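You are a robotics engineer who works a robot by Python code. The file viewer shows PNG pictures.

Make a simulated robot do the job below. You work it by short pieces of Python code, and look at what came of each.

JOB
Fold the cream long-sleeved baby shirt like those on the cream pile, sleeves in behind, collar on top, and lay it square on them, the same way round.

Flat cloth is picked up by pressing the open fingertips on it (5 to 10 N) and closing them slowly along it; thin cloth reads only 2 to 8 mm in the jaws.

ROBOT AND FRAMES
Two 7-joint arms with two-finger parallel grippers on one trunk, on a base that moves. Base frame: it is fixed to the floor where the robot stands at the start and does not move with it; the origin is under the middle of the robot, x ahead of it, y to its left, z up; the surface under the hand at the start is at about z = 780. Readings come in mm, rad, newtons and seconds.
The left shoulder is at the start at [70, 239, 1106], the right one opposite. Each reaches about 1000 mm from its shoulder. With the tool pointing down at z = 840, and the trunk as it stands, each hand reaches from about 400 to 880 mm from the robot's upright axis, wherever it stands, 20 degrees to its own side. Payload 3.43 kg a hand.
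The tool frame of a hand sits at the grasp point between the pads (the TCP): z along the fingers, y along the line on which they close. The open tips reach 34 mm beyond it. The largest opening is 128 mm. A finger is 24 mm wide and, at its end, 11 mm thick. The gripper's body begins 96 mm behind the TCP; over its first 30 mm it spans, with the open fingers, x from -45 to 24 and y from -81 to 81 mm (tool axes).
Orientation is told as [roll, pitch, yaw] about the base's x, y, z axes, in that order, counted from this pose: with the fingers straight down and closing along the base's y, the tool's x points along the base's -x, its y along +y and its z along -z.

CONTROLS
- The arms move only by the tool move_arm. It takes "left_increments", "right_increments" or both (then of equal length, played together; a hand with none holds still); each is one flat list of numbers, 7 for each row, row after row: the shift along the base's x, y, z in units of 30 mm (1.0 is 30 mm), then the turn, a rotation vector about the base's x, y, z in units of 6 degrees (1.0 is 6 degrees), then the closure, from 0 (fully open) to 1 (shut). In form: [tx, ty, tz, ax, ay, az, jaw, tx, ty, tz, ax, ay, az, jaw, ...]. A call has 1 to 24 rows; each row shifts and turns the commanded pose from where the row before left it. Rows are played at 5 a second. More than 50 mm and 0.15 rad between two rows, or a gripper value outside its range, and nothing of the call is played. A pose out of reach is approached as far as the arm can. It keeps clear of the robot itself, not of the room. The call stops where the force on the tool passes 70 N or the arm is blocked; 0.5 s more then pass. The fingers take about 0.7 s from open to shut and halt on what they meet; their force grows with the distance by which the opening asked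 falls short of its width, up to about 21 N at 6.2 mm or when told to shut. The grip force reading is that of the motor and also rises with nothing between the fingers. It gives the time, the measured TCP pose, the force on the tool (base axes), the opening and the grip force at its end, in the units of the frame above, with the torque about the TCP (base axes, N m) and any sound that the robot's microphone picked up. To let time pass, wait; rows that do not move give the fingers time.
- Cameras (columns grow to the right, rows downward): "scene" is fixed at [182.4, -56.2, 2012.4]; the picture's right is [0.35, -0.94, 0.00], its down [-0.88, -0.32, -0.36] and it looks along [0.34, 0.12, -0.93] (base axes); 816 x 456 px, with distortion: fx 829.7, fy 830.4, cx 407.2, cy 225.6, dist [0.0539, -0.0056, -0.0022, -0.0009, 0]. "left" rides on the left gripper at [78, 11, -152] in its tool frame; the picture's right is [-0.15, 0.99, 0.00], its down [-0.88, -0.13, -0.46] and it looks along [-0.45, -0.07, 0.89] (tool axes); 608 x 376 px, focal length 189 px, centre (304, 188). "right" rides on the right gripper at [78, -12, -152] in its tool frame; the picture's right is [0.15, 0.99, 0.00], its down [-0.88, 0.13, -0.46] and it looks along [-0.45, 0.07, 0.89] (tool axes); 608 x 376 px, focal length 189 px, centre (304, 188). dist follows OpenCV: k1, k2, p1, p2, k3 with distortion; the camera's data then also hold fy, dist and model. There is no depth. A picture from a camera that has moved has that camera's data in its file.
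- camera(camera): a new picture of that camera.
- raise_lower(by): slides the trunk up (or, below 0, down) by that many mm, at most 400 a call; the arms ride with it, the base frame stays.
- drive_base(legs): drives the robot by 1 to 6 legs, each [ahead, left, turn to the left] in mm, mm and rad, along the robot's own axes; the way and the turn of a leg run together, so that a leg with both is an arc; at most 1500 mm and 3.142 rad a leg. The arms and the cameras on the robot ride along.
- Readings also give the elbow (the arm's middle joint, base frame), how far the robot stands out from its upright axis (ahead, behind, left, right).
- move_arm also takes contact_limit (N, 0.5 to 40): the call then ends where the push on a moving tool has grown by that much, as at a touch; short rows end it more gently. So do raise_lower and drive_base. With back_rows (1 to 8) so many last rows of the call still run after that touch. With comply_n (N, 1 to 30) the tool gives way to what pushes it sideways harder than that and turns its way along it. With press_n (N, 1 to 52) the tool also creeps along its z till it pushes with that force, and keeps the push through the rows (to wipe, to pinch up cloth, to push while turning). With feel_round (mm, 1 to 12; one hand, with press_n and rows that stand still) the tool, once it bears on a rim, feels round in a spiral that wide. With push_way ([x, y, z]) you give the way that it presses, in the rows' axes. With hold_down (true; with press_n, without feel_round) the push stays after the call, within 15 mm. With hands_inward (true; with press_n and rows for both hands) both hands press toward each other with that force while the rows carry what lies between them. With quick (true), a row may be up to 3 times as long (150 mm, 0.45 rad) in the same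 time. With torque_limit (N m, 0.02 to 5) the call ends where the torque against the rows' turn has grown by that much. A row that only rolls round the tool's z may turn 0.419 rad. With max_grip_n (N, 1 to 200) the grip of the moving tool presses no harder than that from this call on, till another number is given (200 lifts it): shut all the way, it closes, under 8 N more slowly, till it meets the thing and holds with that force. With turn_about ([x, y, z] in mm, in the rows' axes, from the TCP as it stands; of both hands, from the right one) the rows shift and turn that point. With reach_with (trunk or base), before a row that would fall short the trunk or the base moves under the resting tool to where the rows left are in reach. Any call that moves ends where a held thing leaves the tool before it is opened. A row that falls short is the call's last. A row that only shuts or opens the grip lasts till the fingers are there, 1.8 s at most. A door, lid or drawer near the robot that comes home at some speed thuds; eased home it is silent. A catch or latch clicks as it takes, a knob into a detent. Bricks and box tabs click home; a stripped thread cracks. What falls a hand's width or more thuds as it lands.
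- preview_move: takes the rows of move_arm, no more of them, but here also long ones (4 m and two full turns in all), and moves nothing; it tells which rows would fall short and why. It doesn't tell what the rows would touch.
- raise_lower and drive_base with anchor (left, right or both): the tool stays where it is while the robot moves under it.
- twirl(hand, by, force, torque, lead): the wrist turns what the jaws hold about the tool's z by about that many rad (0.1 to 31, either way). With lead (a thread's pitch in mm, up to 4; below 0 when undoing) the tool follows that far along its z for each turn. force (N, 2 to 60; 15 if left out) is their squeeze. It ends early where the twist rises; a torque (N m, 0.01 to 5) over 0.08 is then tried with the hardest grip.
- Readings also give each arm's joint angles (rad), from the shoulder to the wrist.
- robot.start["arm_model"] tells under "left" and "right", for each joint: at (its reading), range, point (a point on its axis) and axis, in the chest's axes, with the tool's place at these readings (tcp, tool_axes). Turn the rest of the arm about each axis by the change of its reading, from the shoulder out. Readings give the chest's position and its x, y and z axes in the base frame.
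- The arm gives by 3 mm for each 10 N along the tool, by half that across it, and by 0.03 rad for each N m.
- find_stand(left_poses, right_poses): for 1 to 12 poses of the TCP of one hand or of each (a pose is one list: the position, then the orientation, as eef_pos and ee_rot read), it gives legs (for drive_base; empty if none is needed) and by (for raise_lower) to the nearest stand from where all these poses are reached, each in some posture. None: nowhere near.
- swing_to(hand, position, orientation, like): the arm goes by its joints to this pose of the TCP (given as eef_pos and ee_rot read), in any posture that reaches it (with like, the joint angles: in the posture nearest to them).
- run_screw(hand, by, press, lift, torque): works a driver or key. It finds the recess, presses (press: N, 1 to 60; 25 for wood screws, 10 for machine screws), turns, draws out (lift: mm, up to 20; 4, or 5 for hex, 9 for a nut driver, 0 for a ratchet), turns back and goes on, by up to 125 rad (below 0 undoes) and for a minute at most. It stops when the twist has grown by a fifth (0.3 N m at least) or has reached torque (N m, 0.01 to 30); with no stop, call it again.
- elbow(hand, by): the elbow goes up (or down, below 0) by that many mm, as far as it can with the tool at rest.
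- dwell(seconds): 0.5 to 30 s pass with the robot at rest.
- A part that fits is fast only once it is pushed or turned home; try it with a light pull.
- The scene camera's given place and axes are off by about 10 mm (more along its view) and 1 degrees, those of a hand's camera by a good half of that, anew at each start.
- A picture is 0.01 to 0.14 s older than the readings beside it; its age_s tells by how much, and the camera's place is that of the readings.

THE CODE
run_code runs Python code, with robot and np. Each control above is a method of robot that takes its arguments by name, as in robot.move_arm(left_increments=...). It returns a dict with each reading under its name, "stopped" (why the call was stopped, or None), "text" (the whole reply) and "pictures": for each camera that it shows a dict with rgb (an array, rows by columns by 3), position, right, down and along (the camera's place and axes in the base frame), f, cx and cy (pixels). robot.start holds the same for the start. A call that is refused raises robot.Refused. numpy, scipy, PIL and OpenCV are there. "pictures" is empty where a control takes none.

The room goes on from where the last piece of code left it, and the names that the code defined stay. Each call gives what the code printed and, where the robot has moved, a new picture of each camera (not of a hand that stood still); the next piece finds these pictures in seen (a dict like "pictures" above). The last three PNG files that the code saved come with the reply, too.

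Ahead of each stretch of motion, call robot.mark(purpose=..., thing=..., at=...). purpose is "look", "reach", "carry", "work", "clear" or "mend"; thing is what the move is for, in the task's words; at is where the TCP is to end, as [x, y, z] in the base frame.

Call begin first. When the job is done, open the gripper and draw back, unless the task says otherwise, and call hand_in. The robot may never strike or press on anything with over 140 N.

Request:
begin()

```text
The code runs in /workdir/runs/start0.
clock: 0.0
left_eef_pos: [654.2, 369.2, 1074.2]
left_ee_rot: [-0.002, 0.002, 0.0]
left_wrist_force: [0.0, 0.0, 0.0]
left_torque: [0.0, 0.0, 0.0]
left_gripper_width: 128.0
left_grip_force: 0.1
left_joint angles: [2.08, 0.799, -1.857, 1.407, 1.901, -1.712, 0.581]
left_elbow: [355.0, 525.0, 1255.0]
right_eef_pos: [499.5, -153.3, 1120.8]
right_ee_rot: [0.0, 0.002, -0.002]
right_wrist_force: [0.0, 0.0, 0.0]
right_torque: [0.0, 0.0, 0.0]
right_gripper_width: 128.0
right_grip_force: 0.2
right_joint angles: [2.152, 0.632, -1.63, 1.908, -1.035, 1.682, -1.848]
right_elbow: [376.0, -466.0, 1305.0]
trunk travel left (down, up): [-586.0, 354.0]
robot x, y, heading: [0.8, -2.9, -0.005]
stands out: [710.0, 300.0, 610.0, 530.0]
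chest position: [4.5, 0.6, 1105.5]
chest axes: [[1.0, 0.0, -0.0041], [0.0, 1.0, -0.0006], [0.0041, 0.0006, 1.0]]
at 0 s; pictures: scene, right, left
```

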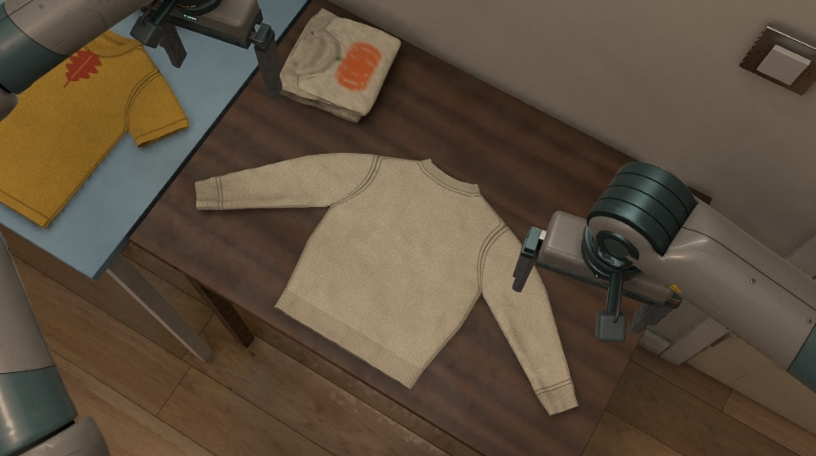

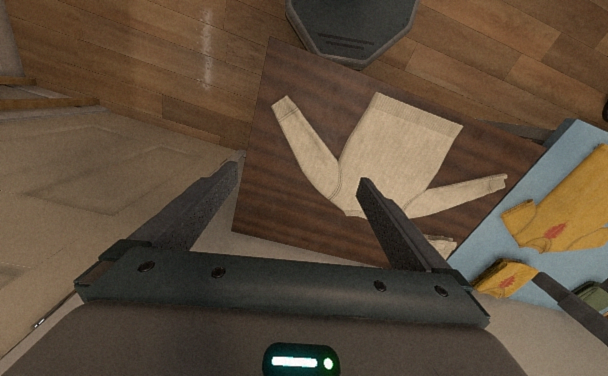

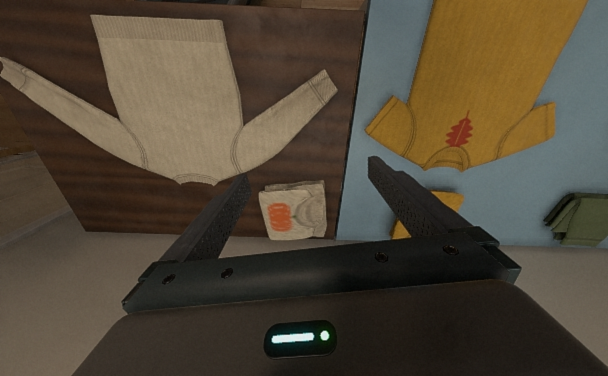

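```python
import numpy as np, cv2
from PIL import Image
S=robot.start
print(S.keys())
for k,v in S['pictures'].items():
    print(k,{a:(b if a!='rgb' else b.shape) for a,b in v.items()})
print(S['arm_model'])
P=S['pictures']
def up(img,box,s,name):
    x0,y0,x1,y1=box
    im=cv2.resize(np.ascontiguousarray(img[y0:y1,x0:x1]),None,fx=s,fy=s,interpolation=cv2.INTER_CUBIC)
    Image.fromarray(im).save(name)
up(P['scene']['rgb'],(260,0,420,135),6,'a.png')
up(P['left']['rgb'],(240,165,345,255),9,'b.png')
up(P['scene']['rgb'],(180,130,600,430),2.7,'c.png')
```

```text
dict_keys(['stopped', 'text', 'clock', 'left_eef_pos', 'left_ee_rot', 'left_wrist_force', 'left_torque', 'left_gripper_width', 'left_grip_force', 'left_joint angles', 'left_elbow', 'right_eef_pos', 'right_ee_rot', 'right_wrist_force', 'right_torque', 'right_gripper_width', 'right_grip_force', 'right_joint angles', 'right_elbow', 'trunk travel left (down, up)', 'robot x, y, heading', 'stands out', 'chest position', 'chest axes', 'pictures', 'arm_model'])
scene {'position': array([ 182.4,  -56.2, 2012.4]), 'right': array([ 0.3466, -0.938 ,  0.    ]), 'down': array([-0.876 , -0.3237, -0.3576]), 'along': array([ 0.3354,  0.1239, -0.9339]), 'f': 829.7, 'cx': 407.2, 'cy': 225.6, 'fy': 830.4, 'dist': array([ 0.0539, -0.0056, -0.0022, -0.0009,  0.    ]), 'model': 'radial', 'age_s': 0.055, 'rgb': (456, 816, 3)}
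right {'position': array([ 423. , -164.1, 1272.4]), 'right': array([-0.1461,  0.9893,  0.0016]), 'down': array([0.8814, 0.1295, 0.4543]), 'along': array([ 0.4492,  0.0678, -0.8908]), 'f': 189.1, 'cx': 304.0, 'cy': 188.0, 'age_s': 0.046, 'rgb': (376, 608, 3)}
left {'position': array([ 576.9,  379.3, 1226.1]), 'right': array([1.446e-01, 9.895e-01, 2.000e-04]), 'down': array([ 0.8814, -0.1289,  0.4544]), 'along': array([ 0.4496, -0.0656, -0.8909]), 'f': 189.1, 'cx': 304.0, 'cy': 188.0, 'age_s': 0.023, 'rgb': (376, 608, 3)}
{'left': {'at': [2.08113, 0.79901, -1.8579, 1.40639, 1.90031, -1.71164, 0.58085], 'range': [[-1.15192, 2.96706], [-0.40143, 2.56563], [-2.56563, 2.56563], [0.03491, 2.51327], [-2.86234, 2.86234], [-2.00713, 2.00713], [-3.00197, 3.00197]], 'point': [[65.5, 162.7, 0.7], [65.5, 238.8, 0.8], [143.5, 330.9, 44.9], [349.6, 523.9, 151.0], [454.3, 492.1, 177.3], [643.6, 367.9, 210.8], [644.0, 367.9, 155.8]], 'axis': [[0.0, -1.0, -0.0006], [-0.4921, -0.0005, 0.8705], [-0.6071, -0.7165, -0.3436], [0.2953, 0.198, -0.9347], [-0.8271, 0.5426, -0.1464], [-0.548, -0.8365, -0.0041], [-0.0073, -0.0001, 1.0]], 'slides': [False, False, False, False, False, False, False], 'tcp': [645.4, 367.9, -25.2], 'tool_axes': [[-1.0, -0.0008, -0.0073], [-0.0008, 1.0, 0.0001], [0.0073, 0.0001, -1.0]]}, 'right': {'at': [2.15217, 0.63198, -1.62996, 1.90799, -1.0355, 1.68197, -1.84795], 'range': [[-1.15192, 2.96706], [-0.40143, 2.56563], [-2.56563, 2.56563], [0.03491, 2.51327], [-2.86234, 2.86234], [-2.00713, 2.00713], [-3.00197, 3.00197]], 'point': [[65.5, -163.9, 0.5], [65.5, -240.1, 0.5], [151.9, -316.0, 57.8], [370.6, -467.0, 200.4], [426.3, -373.6, 229.4], [488.6, -154.9, 255.5], [489.0, -154.8, 200.5]], 'axis': [[0.0, -1.0, -0.0006], [0.5527, 0.0005, -0.8334], [0.6724, -0.591, 0.4456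], [-0.5225, 0.0473, 0.8513], [0.2722, 0.9555, 0.114], [-0.9615, 0.2747, -0.0062], [0.0068, 0.0012, -1.0]], 'slides': [False, False, False, False, False, False, False], 'tcp': [490.2, -154.6, 19.5], 'tool_axes': [[-1.0, 0.0011, -0.0068], [0.0011, 1.0, 0.0012], [0.0068, 0.0012, -1.0]]}}
at 0 s; pictures: a.png, b.png, c.png
```

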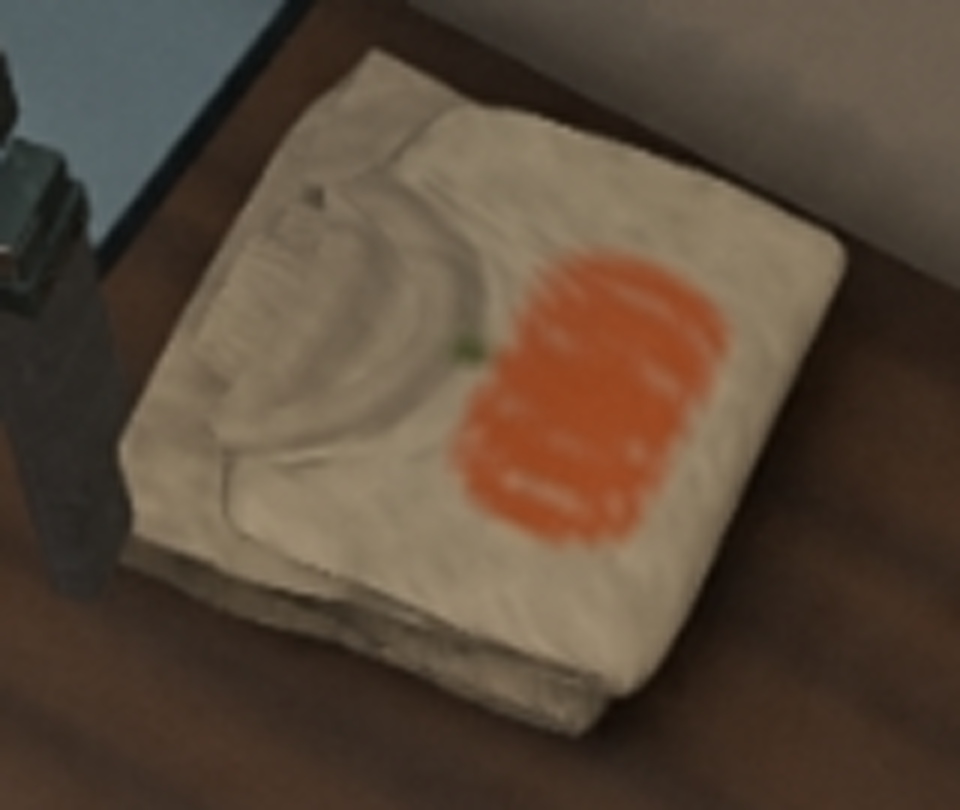

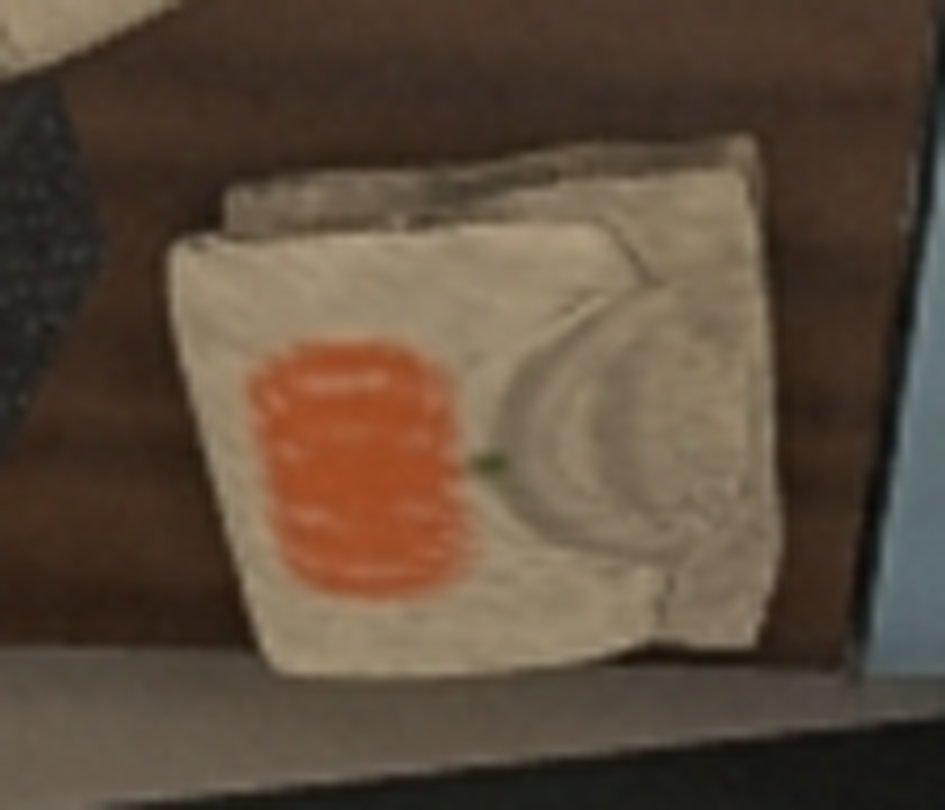

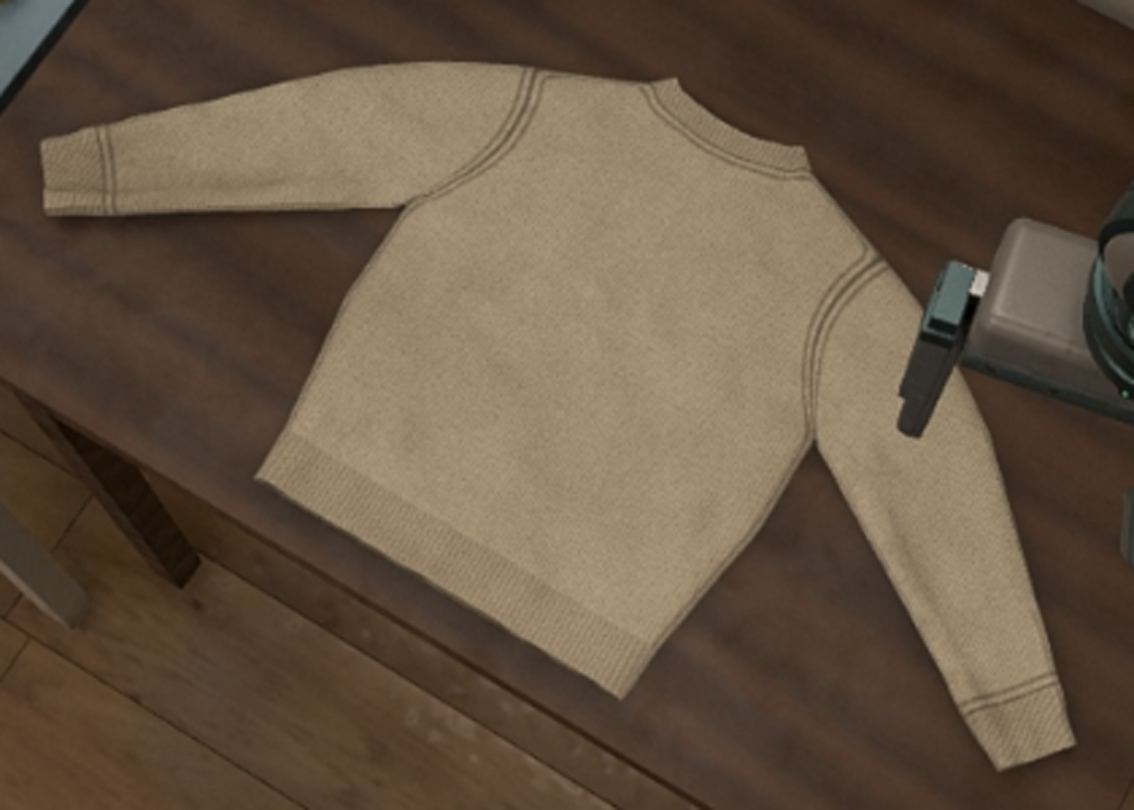

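```python
def cam_RK(c):
    R=np.array([c['right'],c['down'],c['along']],float)
    K=np.array([[c['f'],0,c['cx']],[0,c.get('fy',c['f']),c['cy']],[0,0,1]],float)
    d=np.array(c.get('dist',np.zeros(5)),float)
    return R,K,d
def proj(c,pts):
    R,K,d=cam_RK(c)
    pc=(np.asarray(pts,float).reshape(-1,3)-c['position'])@R.T
    x=pc[:,0]/pc[:,2];y=pc[:,1]/pc[:,2]
    r2=x*x+y*y
    k1,k2,p1,p2,k3=d
    g=1+k1*r2+k2*r2**2+k3*r2**3
    xd=x*g+2*p1*x*y+p2*(r2+2*x*x); yd=y*g+p1*(r2+2*y*y)+2*p2*x*y
    uv=np.stack([K[0,0]*xd+K[0,2],K[1,1]*yd+K[1,2]],1)
    uv[pc[:,2]<=1]=-1e4
    return uv
def ray(c,uv):
    R,K,d=cam_RK(c)
    n=cv2.undistortPoints(np.array(uv,float).reshape(-1,1,2),K,d).reshape(-1,2)
    v=np.c_[n,np.ones(len(n))]@R
    return v/np.linalg.norm(v,axis=1,keepdims=True)
def unproj(c,uv,z):
    v=ray(c,uv); t=(z-c['position'][2])/v[:,2]
    return c['position']+v*t[:,None]
def tri(obs):
    A=np.zeros((3,3));b=np.zeros(3)
    for c,uv in obs:
        v=ray(c,uv)[0];M=np.eye(3)-np.outer(v,v);A+=M;b+=M@c['position']
    p=np.linalg.solve(A,b)
    return p,[np.linalg.norm(np.cross(p-c['position'],ray(c,uv)[0])) for c,uv in obs]
def topview(c,z,xr=(330,950),yr=(-400,560),s=1.2,grid=50,name=None,marks=None):
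    # up = +x, left = +y
    H=int((xr[1]-xr[0])*s);W=int((yr[1]-yr[0])*s)
    X=xr[1]-np.arange(H)/s;Y=yr[1]-np.arange(W)/s
    XX,YY=np.meshgrid(X,Y,indexing='ij')
    uv=proj(c,np.stack([XX.ravel(),YY.ravel(),np.full(XX.size,z)],1)).astype(np.float32)
    im=cv2.remap(np.ascontiguousarray(c['rgb']),uv[:,0].reshape(H,W),uv[:,1].reshape(H,W),cv2.INTER_CUBIC)
    im=np.clip(im.astype(float)*1.3,0,255).astype(np.uint8)
    if grid:
        ov=im.copy()
        for x in range(int(np.ceil(xr[0]/grid))*grid,int(xr[1]),grid):
            r=int((xr[1]-x)*s);cv2.line(ov,(0,r),(W,r),(0,255,255),1)
        for y in range(int(np.ceil(yr[0]/grid))*grid,int(yr[1]),grid):
            q=int((yr[1]-y)*s);cv2.line(ov,(q,0),(q,H),(0,255,255),1)
        im=cv2.addWeighted(ov,0.25,im,0.75,0)
        for x in range(int(np.ceil(xr[0]/grid))*grid,int(xr[1]),grid):
            r=int((xr[1]-x)*s);cv2.putText(im,str(x),(2,r-2),0,0.4,(255,255,255),1)
        for y in range(int(np.ceil(yr[0]/grid))*grid,int(yr[1]),grid):
            q=int((yr[1]-y)*s);cv2.putText(im,str(y),(q+2,12),0,0.4,(255,255,255),1)
    if marks is not None:
        for m in marks:
            cv2.circle(im,(int((yr[1]-m[1])*s),int((xr[1]-m[0])*s)),3,(255,0,0),-1)
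    if name: Image.fromarray(im).save(name)
    return im
for k,n in (('scene','a.png'),('left','b.png'),('right','c.png')):
    topview(P[k],780,name=n)
```

```text
at 0 s; pictures: a.png, b.png, c.png
```

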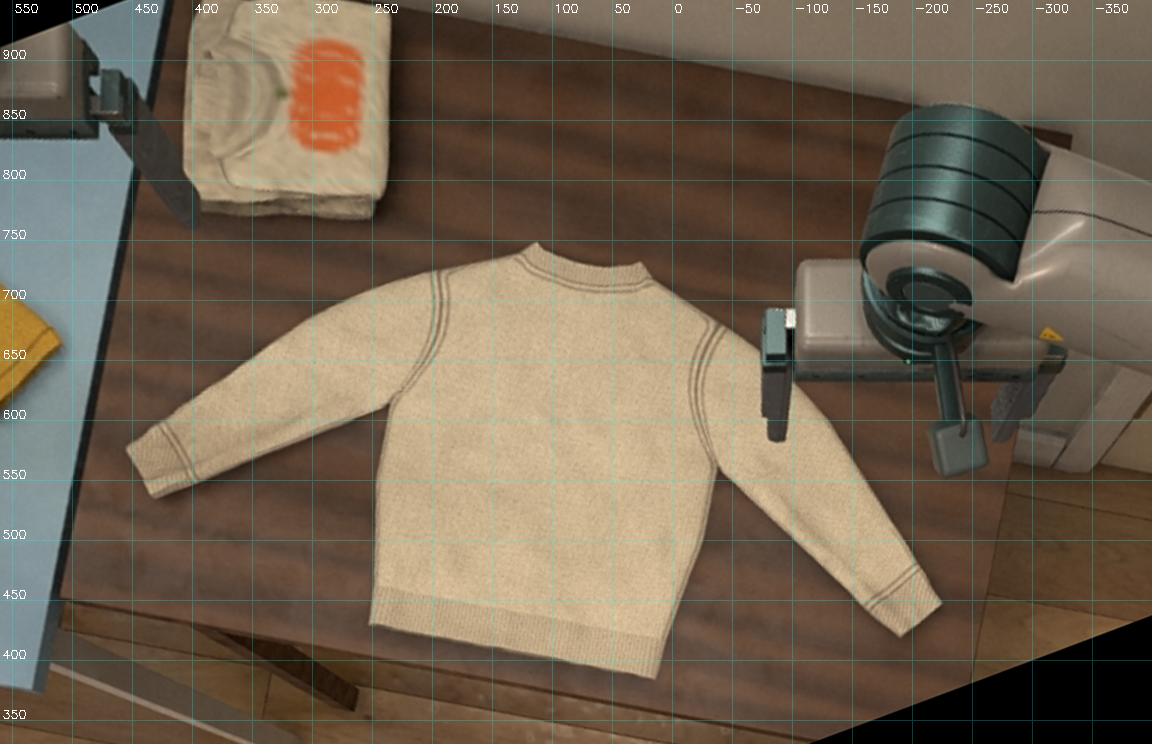

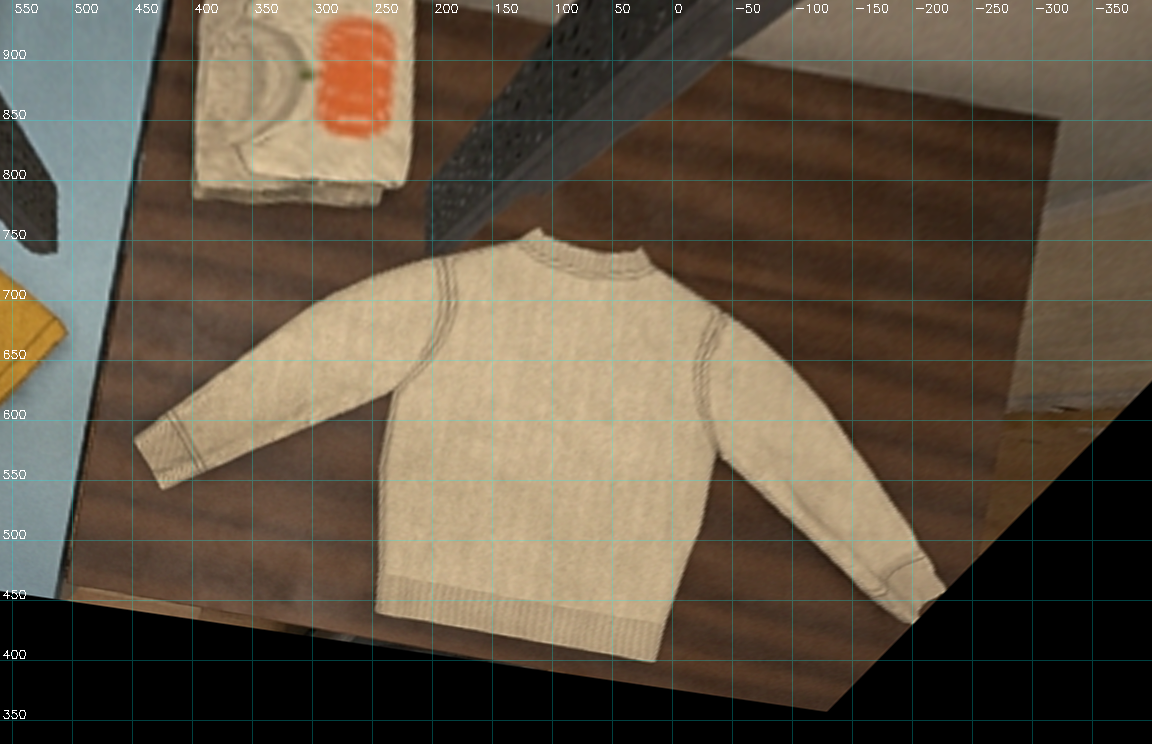

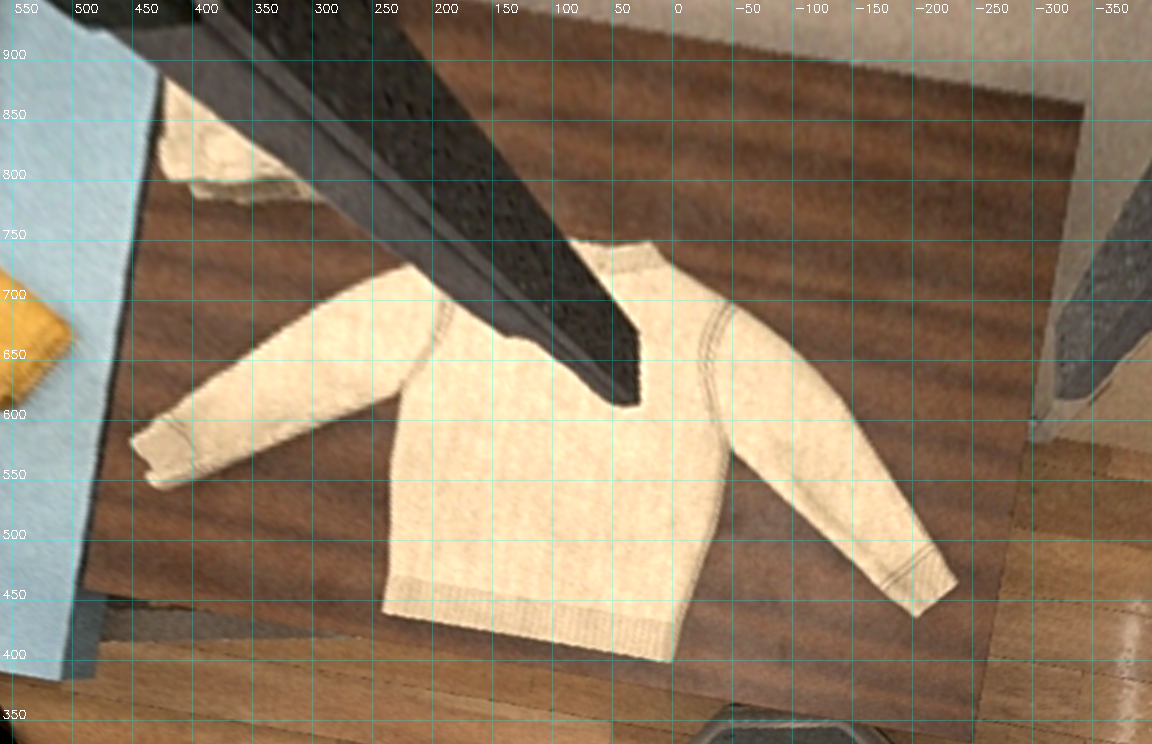

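```python
def avgpic(name,n=6):
    ims=[]
    for i in range(n):
        r=robot.camera(camera=name); c=r['pictures'][name]; ims.append(c['rgb'].astype(float))
    c=dict(c); c['rgb']=np.clip(np.mean(ims,0),0,255).astype(np.uint8); return c
P0={k:avgpic(k) for k in ('scene','left','right')}
def upg(img,box,s,name,gain=1.3,step=10):
    x0,y0,x1,y1=box
    im=cv2.resize(np.ascontiguousarray(img[y0:y1,x0:x1]),None,fx=s,fy=s,interpolation=cv2.INTER_CUBIC)
    im=np.clip(im.astype(float)*gain,0,255).astype(np.uint8)
    if step:
        for x in range((x0//step+1)*step,x1,step):
            q=int((x-x0+0.5)*s);cv2.line(im,(q,0),(q,6),(0,255,255),1);cv2.putText(im,str(x),(q-10,18),0,0.35,(0,255,255),1)
        for y in range((y0//step+1)*step,y1,step):
            q=int((y-y0+0.5)*s);cv2.line(im,(0,q),(6,q),(0,255,255),1);cv2.putText(im,str(y),(8,q+4),0,0.35,(0,255,255),1)
    if name: Image.fromarray(im).save(name)
    return im
upg(P0['left']['rgb'],(230,150,608,300),3,'a.png',1.6,20)
upg(P0['right']['rgb'],(0,0,608,376),2,'b.png',1.3,20)
upg(P0['scene']['rgb'],(0,0,816,456),1.6,'c.png',1.5,40)
```

```text
at 0 s; pictures: a.png, b.png, c.png
```

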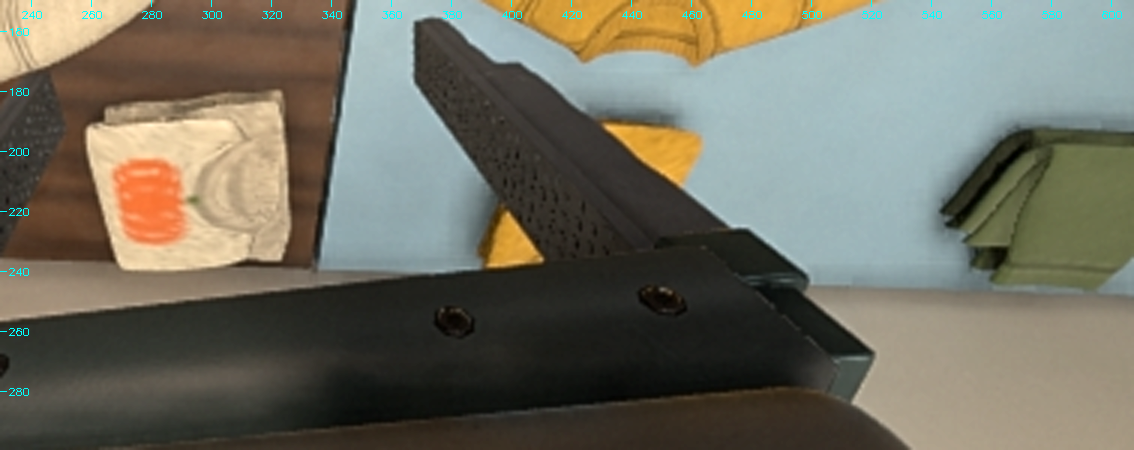

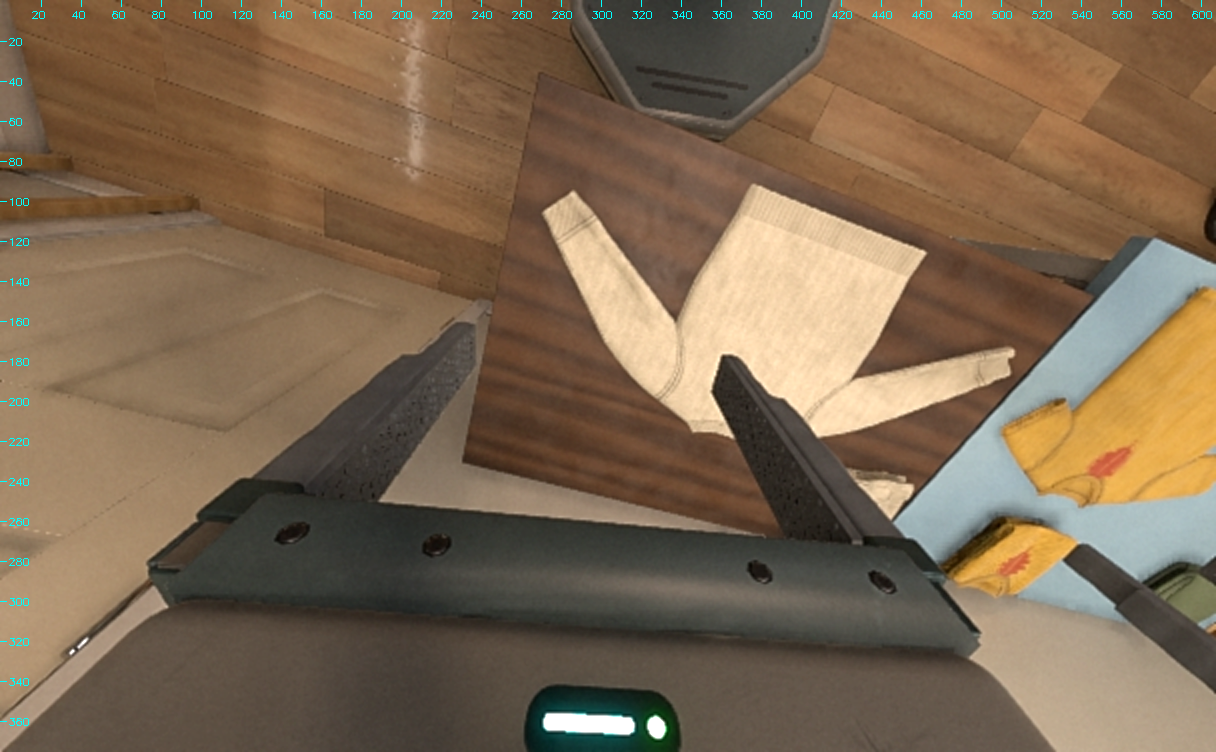

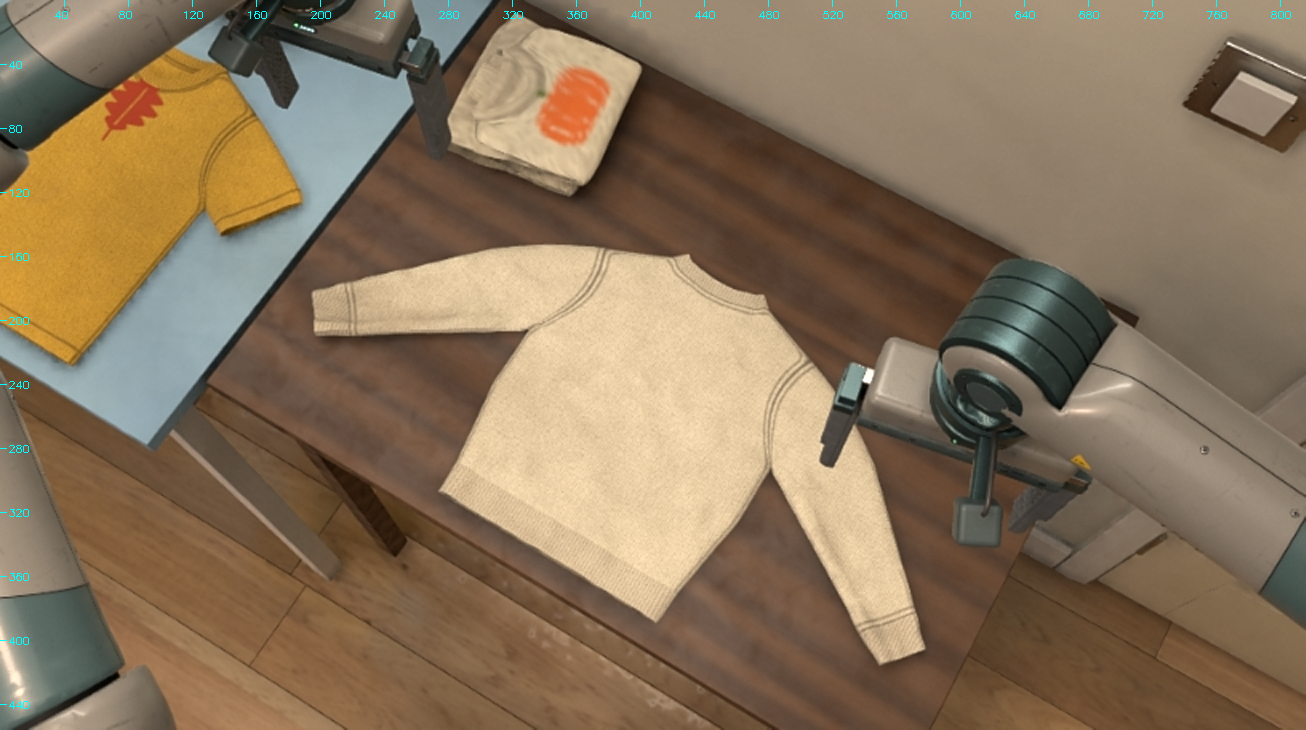

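```python
feat={'hemL':(440,247),'hemR':(399,14),'colL':(760,110),'colR':(744,25),'pitL':(624,234),'pitR':(571,-38),'cufLo':(586,448),'cufLi':(543,425),'cufRo':(459,-228),'cufRi':(432,-202),'tabBR':(850,-322),'tabFL':(455,505)}
def tiles(c,pts,name,h=12,s=9,cols=5):
    T=[]
    for k,uv in pts.items():
        x,y=int(round(uv[0])),int(round(uv[1]))
        pad=cv2.copyMakeBorder(c['rgb'],40,40,40,40,cv2.BORDER_CONSTANT)
        if not(-20<x<c['rgb'].shape[1]+20 and -20<y<c['rgb'].shape[0]+20): im=np.zeros(((2*h+1)*s,(2*h+1)*s,3),np.uint8)
        else:
            im=cv2.resize(np.ascontiguousarray(pad[y+40-h:y+41+h,x+40-h:x+41+h]),None,fx=s,fy=s,interpolation=cv2.INTER_CUBIC)
            im=np.clip(im*1.3,0,255).astype(np.uint8)
        q=(int((uv[0]-x+h+.5)*s),int((uv[1]-y+h+.5)*s))
        cv2.drawMarker(im,q,(255,0,0),cv2.MARKER_CROSS,10,1)
        cv2.putText(im,f'{k} {uv[0]:.1f},{uv[1]:.1f}',(2,12),0,0.45,(0,255,255),1)
        T.append(cv2.copyMakeBorder(im,1,1,1,1,cv2.BORDER_CONSTANT,value=(255,255,255)))
    while len(T)%cols: T.append(np.zeros_like(T[0]))
    Image.fromarray(np.vstack([np.hstack(T[i:i+cols]) for i in range(0,len(T),cols)])).save(name)
off={'scene':(-9,3),'left':(0,0),'right':(2,-7)}
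G={}
for k,n in (('scene','a.png'),('left','b.png'),('right','c.png')):
    G[k]={f:proj(P0[k],[p[0]+off[k][0],p[1]+off[k][1],780])[0] for f,p in feat.items()}
    tiles(P0[k],G[k],n,cols=4)
```

```text
at 0 s; pictures: a.png, b.png, c.png
```

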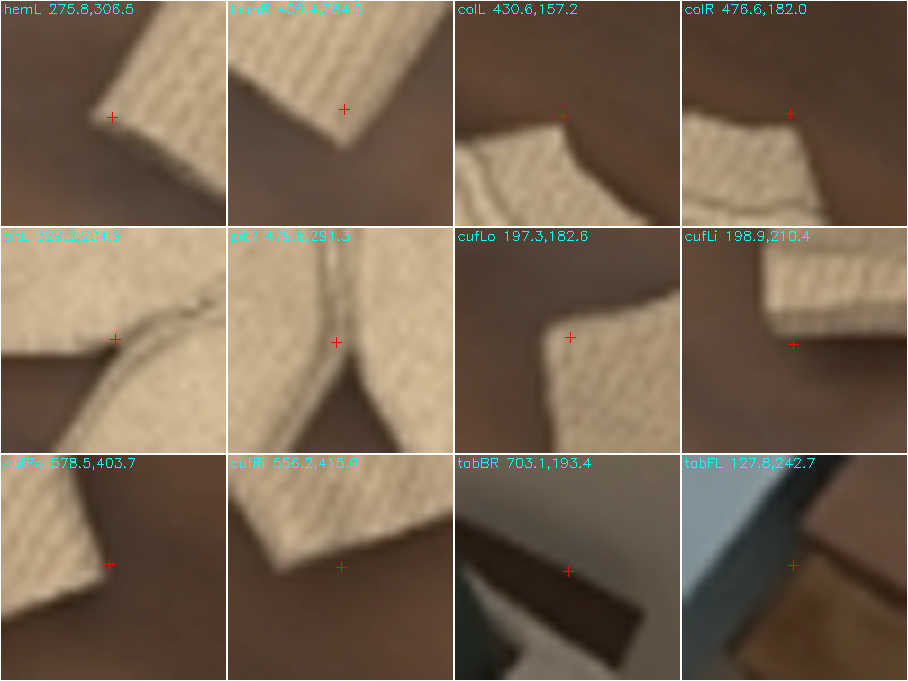

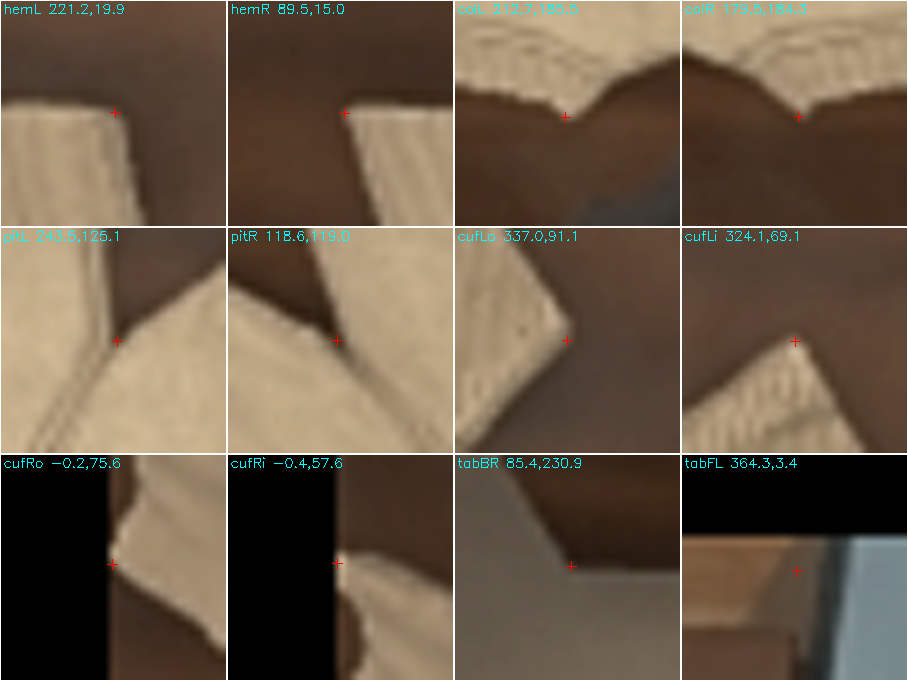

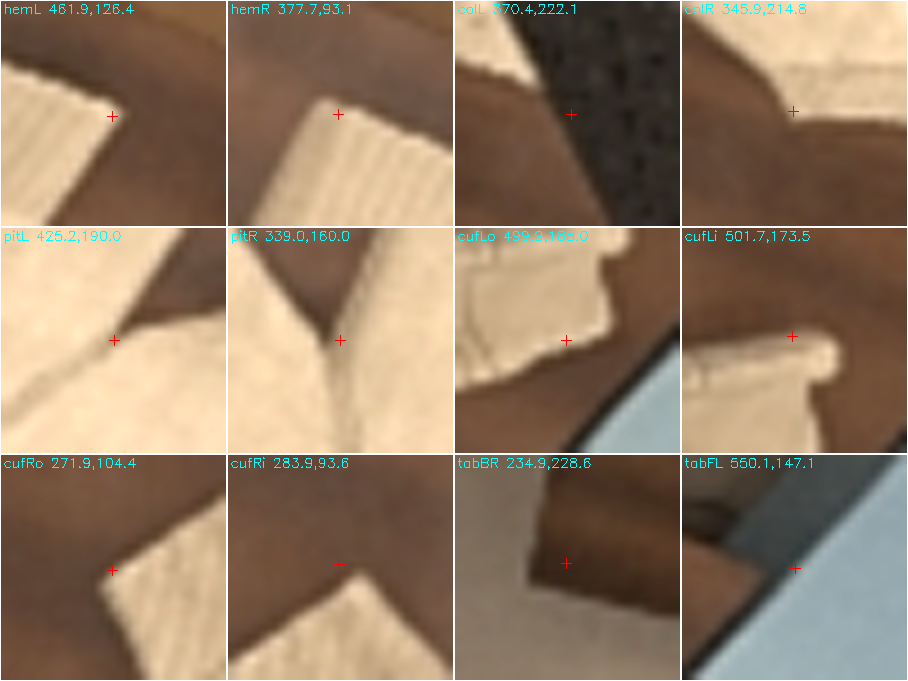

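```python
from scipy.optimize import least_squares
from scipy.spatial.transform import Rotation as Rot
D={'scene':{'hemL':(-21,3),'hemR':(2,41),'colL':(-2,9),'colR':(5,13),'pitL':(1,12),'pitR':(14,20),'cufLo':(-27,-11),'cufRo':(-3,13),'cufRi':(-65,5),'tabBR':(76,40)},
'left':{'hemL':(9,-3),'hemR':(2,-7),'colL':(6,4),'colR':(0,2),'pitL':(-3,2),'pitR':(6,3),'cufLo':(5,-9),'tabBR':(-4,4)},
'right':{'hemL':(14,-5),'hemR':(-15,-19),'colR':(-3,9),'pitL':(4,-8),'pitR':(-12,6),'cufLo':(48,-8),'cufRo':(-13,9),'cufRi':(22,7),'tabBR':(-38,20)}}
OB={k:{f:G[k][f]+np.array(d)/9 for f,d in D[k].items()} for k in D}
names=list(D['scene'])
def adj(c,p):
    c=dict(c);R=np.array([c['right'],c['down'],c['along']])
    R2=Rot.from_rotvec(p[3:6]).as_matrix()@R
    c['position']=c['position']+p[:3]@R; c['right'],c['down'],c['along']=R2
    return c
sig={'scene':np.array([7,7,12,.012,.012,.012]),'left':np.array([3,3,4,.006,.006,.006]),'right':np.array([3,3,4,.006,.006,.006])}
ks=['scene','left','right']
def res(x):
    r=[];pts=x[18:].reshape(-1,3)
    for i,k in enumerate(ks):
        p=x[6*i:6*i+6];c=adj(P0[k],p);r+=list(p/sig[k])
        for f,uv in OB[k].items(): r+=list((proj(c,pts[names.index(f)])[0]-uv)/0.6)
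    zt=pts[-1,2]
    r+=list((pts[:-1,2]-zt-4)/3); r.append((zt-780)/5)
    return np.array(r)
x0=np.r_[np.zeros(18),np.array([[*feat[f],783] for f in names]).ravel()]
so=least_squares(res,x0,x_scale='jac');x=so.x
np.set_printoptions(precision=3,suppress=True,linewidth=150)
print(so.cost);CAL={k:x[6*i:6*i+6] for i,k in enumerate(ks)};print(CAL)
PT=dict(zip(names,x[18:].reshape(-1,3)));print(PT)
C0={k:adj(P0[k],CAL[k]) for k in ks}
# pile
def sc(px,py): return (260+px/6-.5,py/6-.5)
def lf(px,py): return (240+px/9-.5,165+py/9-.5)
for n,a,b in (('stem',sc(467,350),lf(488,466)),('foldnear',sc(632,695),lf(168,245)),('foldfar',sc(845,245),lf(272,672)),('hemfar',sc(375,48),lf(757,645)),('hemnear',sc(135,535),lf(745,175)),('botfoldnear',sc(580,737),lf(225,187)),('shoulder',sc(235,525),lf(605,225)),('pump',sc(590,398),lf(360,470))):
    print(n,tri([(C0['scene'],a),(C0['left'],b)]))
```

```text
8.021663590153832
{'scene': array([ 0.915, -1.152, -3.085, -0.005, -0.009,  0.012]), 'left': array([-1.294,  1.364, -2.474, -0.   ,  0.004,  0.007]), 'right': array([ 1.544, -0.725,  1.17 , -0.003,  0.002, -0.005])}
{'hemL': array([439.224, 242.78 , 780.459]), 'hemR': array([396.331,   3.574, 778.138]), 'colL': array([763.125, 105.386, 780.225]), 'colR': array([747.324,  17.939, 780.565]), 'pitL': array([624.35 , 227.632, 779.042]), 'pitR': array([573.539, -47.916, 779.206]), 'cufLo': array([583.346, 445.334, 785.212]), 'cufRo': array([ 462.18 , -236.753,  781.14 ]), 'cufRi': array([ 432.841, -201.272,  780.494]), 'tabBR': array([ 860.747, -344.356,  776.662])}
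stem (array([860.328, 308.088, 822.331]), [np.float64(0.13163098902867162), np.float64(0.13163098902873305)])
foldnear (array([783.726, 228.889, 808.021]), [np.float64(0.1826115233726919), np.float64(0.18261152337275666)])
foldfar (array([936.712, 224.832, 812.274]), [np.float64(0.012730350604780297), np.float64(0.012730350604543932)])
hemfar (array([958.475, 379.049, 798.182]), [np.float64(0.36717427898267163), np.float64(0.36717427898271293)])
hemnear (array([806.468, 393.046, 758.85 ]), [np.float64(1.5156581993363651), np.float64(1.5156581993362837)])
botfoldnear (array([777.416, 242.555, 786.649]), [np.float64(0.24639700189814193), np.float64(0.2463970018978804)])
shoulder (array([794.312, 351.289, 806.831]), [np.float64(0.29454208221581696), np.float64(0.2945420822154312)])
pump (array([858.311, 270.666, 821.206]), [np.float64(0.8533826837571785), np.float64(0.8533826837571729)])
at 0 s; pictures: none, as the robot has not moved
```

```python
a=topview(C0['scene'],808,(740,1000),(190,450),2.2,grid=20)
b=topview(C0['left'],808,(740,1000),(190,450),2.2,grid=20)
Image.fromarray(np.hstack([a,b])).save('a.png')
hem=(PT['hemL']+PT['hemR'])[:2]/2; col=(PT['colL']+PT['colR'])[:2]/2
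U=(col-hem)/np.linalg.norm(col-hem); V=np.array([-U[1],U[0]]); O=hem.copy(); TH=np.arctan2(U[1],U[0])
print(O,np.degrees(TH))
def uv2b(u,v,z): return np.r_[O+u*U+v*V,z]
def b2uv(p): d=np.asarray(p)[:2]-O; return np.array([d@U,d@V])
for k,p in PT.items(): print(k,b2uv(p))
def sview(c,z,ur=(-50,400),vr=(-400,400),s=1.5,grid=50,name=None,marks=None,gain=1.3):
    H=int((ur[1]-ur[0])*s);W=int((vr[1]-vr[0])*s)
    UU,VV=np.meshgrid(ur[1]-np.arange(H)/s,vr[1]-np.arange(W)/s,indexing='ij')
    xy=O+UU.ravel()[:,None]*U+VV.ravel()[:,None]*V
    uv=proj(c,np.c_[xy,np.full(len(xy),z)]).astype(np.float32)
    im=cv2.remap(np.ascontiguousarray(c['rgb']),uv[:,0].reshape(H,W),uv[:,1].reshape(H,W),cv2.INTER_CUBIC)
    im=np.clip(im.astype(float)*gain,0,255).astype(np.uint8);ov=im.copy()
    us=range(int(np.ceil(ur[0]/grid))*grid,int(ur[1]),grid);vs=range(int(np.ceil(vr[0]/grid))*grid,int(vr[1]),grid)
    for u in us: r=int((ur[1]-u)*s);cv2.line(ov,(0,r),(W,r),(0,120,255),1)
    for v in vs: q=int((vr[1]-v)*s);cv2.line(ov,(q,0),(q,H),(0,120,255),1)
    im=cv2.addWeighted(ov,0.25,im,0.75,0)
    for u in us: cv2.putText(im,str(u),(2,int((ur[1]-u)*s)-2),0,0.4,(255,255,255),1)
    for v in vs: cv2.putText(im,str(v),(int((vr[1]-v)*s)+2,12),0,0.4,(255,255,255),1)
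    for m in (marks if marks is not None else []): cv2.circle(im,(int((vr[1]-m[1])*s),int((ur[1]-m[0])*s)),3,(255,0,0),-1)
    if name: Image.fromarray(im).save(name)
    return im
sview(C0['scene'],780,(-60,560),name='b.png')
print(unproj(C0['left'],[(86,231),(335,239.5),(240,236.3)],777))
```

```text
[417.777 123.177] -10.331220407816003
hemL [ -0.351 121.51 ]
hemR [   0.351 -121.51 ]
colL [342.939  44.432]
colR [343.077 -44.432]
pitL [184.491 139.807]
pitR [ 183.92  -140.385]
cufLo [105.109 346.626]
cufRo [ 108.232 -346.132]
cufRi [  73.006 -316.487]
tabBR [ 519.635 -380.512]
[[ 859.603 -339.547  777.   ]
 [ 995.785  413.107  777.   ]
 [ 943.502  123.181  777.   ]]
at 0 s; pictures: a.png, b.png
```

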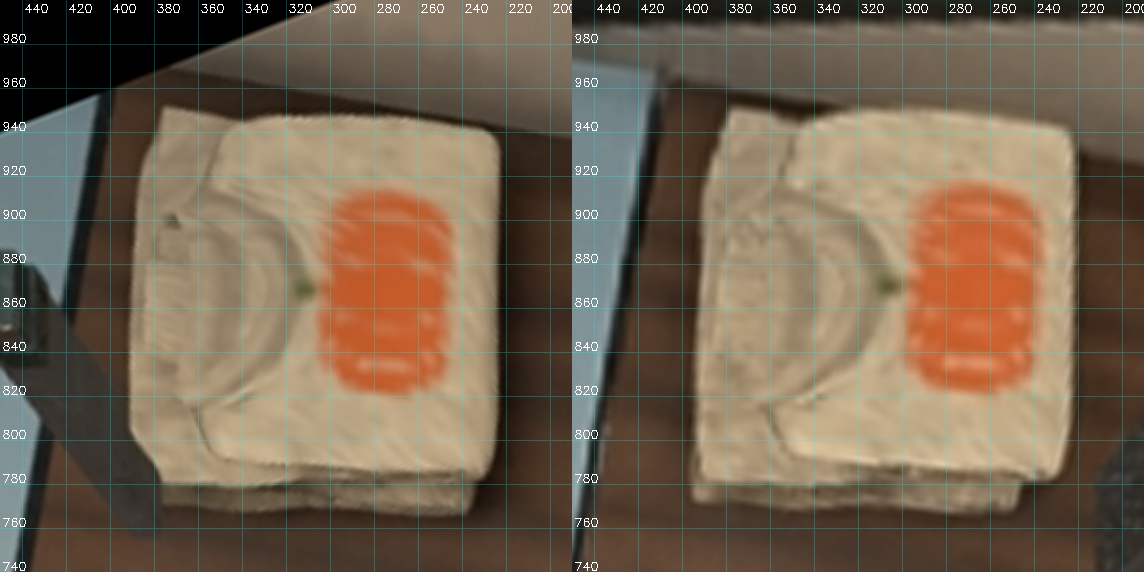

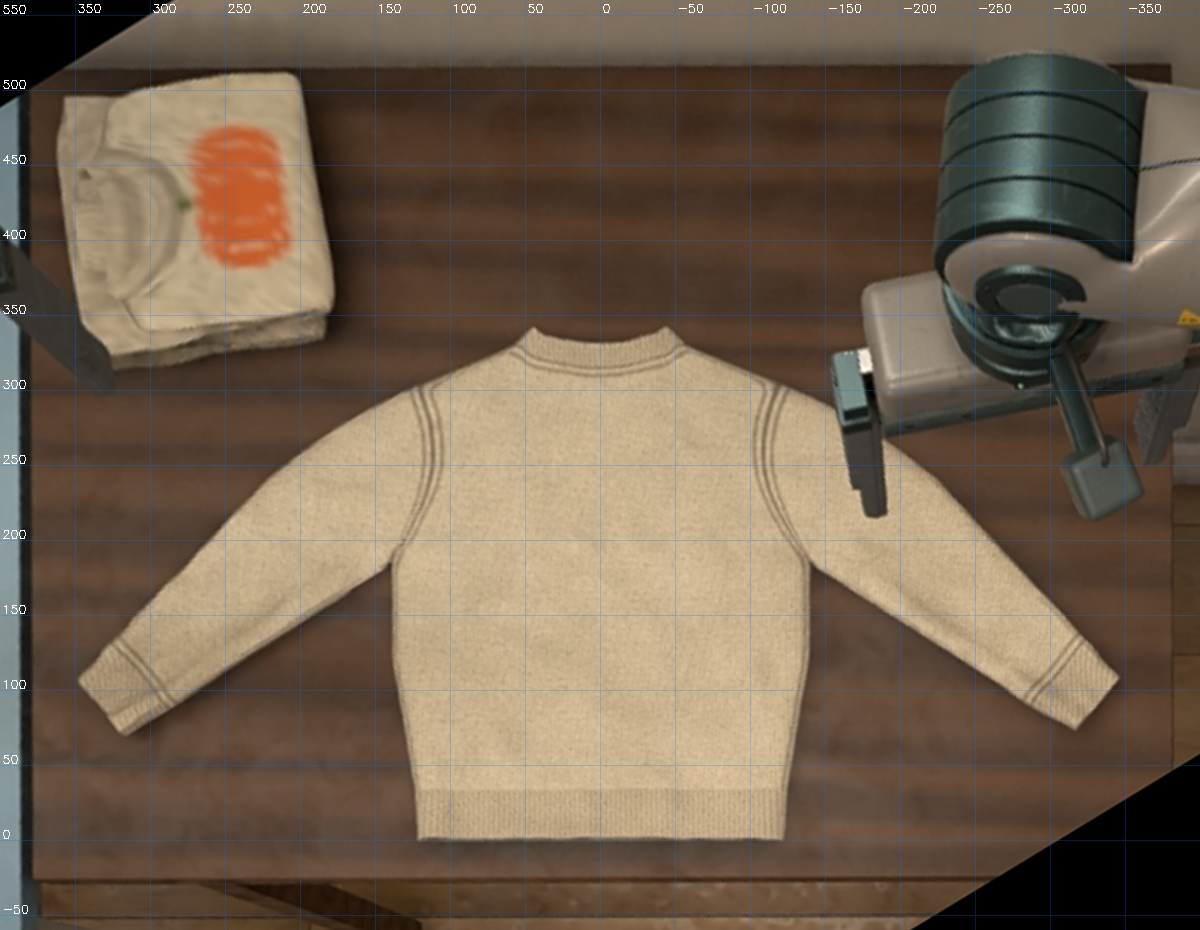

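```python
from scipy.spatial.transform import Slerp
from scipy.interpolate import CubicSpline, PchipInterpolator
ZT=777.0; TIP=34.0
R0=np.diag([-1.,1,-1])
last=dict(S)
U3=np.r_[U,0];V3=np.r_[V,0];Z3=np.array([0,0,1.])
def cur(h): return np.array(last[h+'_eef_pos'],float),Rot.from_euler('xyz',last[h+'_ee_rot'])
JAW={'left':128.,'right':128.}
def ori(yaw=0,lean_v=0,lean_u=0):
    # yaw (deg) from the shirt frame; hand leans toward +v / +u by the given degrees
    return Rot.from_rotvec(V3*np.radians(lean_u))*Rot.from_rotvec(-U3*np.radians(lean_v))*Rot.from_euler('z',TH+np.radians(yaw))
def zax(r): return r.apply([0,0,-1.])
def tcp_from_tip(tip,r): return np.asarray(tip,float)-TIP*zax(r)
def tip_of(h): p,r=cur(h); return p+TIP*zax(r)
def W_(u,v,hgt,r,w):  # way point given by the fingertips' middle, height over the table
    return (tcp_from_tip(uv2b(u,v,ZT+hgt),r),r,w)
def rows(h,poses,start=None):
    p,r=start if start is not None else cur(h);out=[]
    for q,s,w in poses:
        out+=list((q-p)/30)+list(np.degrees((s*r.inv()).as_rotvec())/6)+[float(np.clip(1-w/128,0,1))]
        p,r=q,s
    return [float(a) for a in out]
def path(h,wps,ns,start=None,ease=True):
    # smooth path through way points, ns rows for each leg
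    p,r=start[:2] if start is not None else cur(h); w0=start[2] if start is not None and len(start)>2 else JAW[h]
    t=np.r_[0,np.cumsum(ns)];Pp=np.array([p]+[w[0] for w in wps]);Rr=Rot.concatenate([r]+[w[1] for w in wps]);Ww=[w0]+[w[2] for w in wps]
    tt=np.arange(1,t[-1]+1).astype(float)
    if len(wps)==1 and ease:
        s=tt/t[-1]; tt=t[-1]*(0.5*s+0.5*(3*s*s-2*s**3))
    f=PchipInterpolator(t,Pp) if len(wps)>1 else (lambda x: Pp[0]+(Pp[1]-Pp[0])*x/t[-1])
    sl=Slerp(t,Rr)
    return [(f(x),sl(min(x,t[-1])),float(np.interp(x,t,Ww))) for x in tt]
def report(r):
    print('t',r['clock'],'stopped',r['stopped'])
    for h in ('left','right'):
        if h+'_eef_pos' in r:
            tp=tip_of(h)
            print(h,'tcp',np.round(r[h+'_eef_pos'],1),'rot',np.round(np.degrees(r[h+'_ee_rot']),1),'tip uv',np.round(b2uv(tp),1),'h',round(tp[2]-ZT,1),'F',r[h+'_wrist_force'],'w',r[h+'_gripper_width'],'g',r[h+'_grip_force'])
def go(L=None,R=None,show=True,**kw):
    a={}
    if L: a['left_increments']=rows('left',L)
    if R: a['right_increments']=rows('right',R)
    r=robot.move_arm(**a,**kw); last.update(r)
    if L: JAW['left']=L[-1][2]
    if R: JAW['right']=R[-1][2]
    if show: report(r)
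    return r
def prev(L=None,R=None):
    a={}
    if L: a['left_increments']=rows('left',L)
    if R: a['right_increments']=rows('right',R)
    r=robot.preview_move(**a); print(r['text']); return r
def pic(k,n=1): return adj(avgpic(k,n),CAL[k])
Lw=[W_(218,188,60,ori(-10),40),W_(218,188,2,ori(-10),40),W_(218,140,65,ori(-5),0),W_(218,80,85,ori(0),0),W_(218,-10,25,ori(10,-15),0)]
Rw=[W_(22,100,60,ori(0),30),W_(22,100,2,ori(0),30),W_(22,85,12,ori(0,-10),0),W_(22,70,20,ori(0,-25),0),W_(22,50,15,ori(0,-45),0)]
prev(Lw,Rw)
Rw2=[W_(218,-188,60,ori(10),40),W_(218,-188,2,ori(10),40),W_(218,-140,65,ori(5),0),W_(218,-80,85,ori(0),0),W_(218,10,25,ori(-10,15),0)]
Lw2=[W_(22,-100,60,ori(0),30),W_(22,-100,2,ori(0),30),W_(22,-85,12,ori(0,10),0),W_(22,-70,20,ori(0,25),0),W_(22,-50,15,ori(0,45),0)]
prev([W_(22,100,150,ori(0),30)]+Lw2,[W_(218,-188,150,ori(10),40)]+Rw2)
```

```text
every row is in reach
every row is in reach
at 0 s; pictures: scene
```

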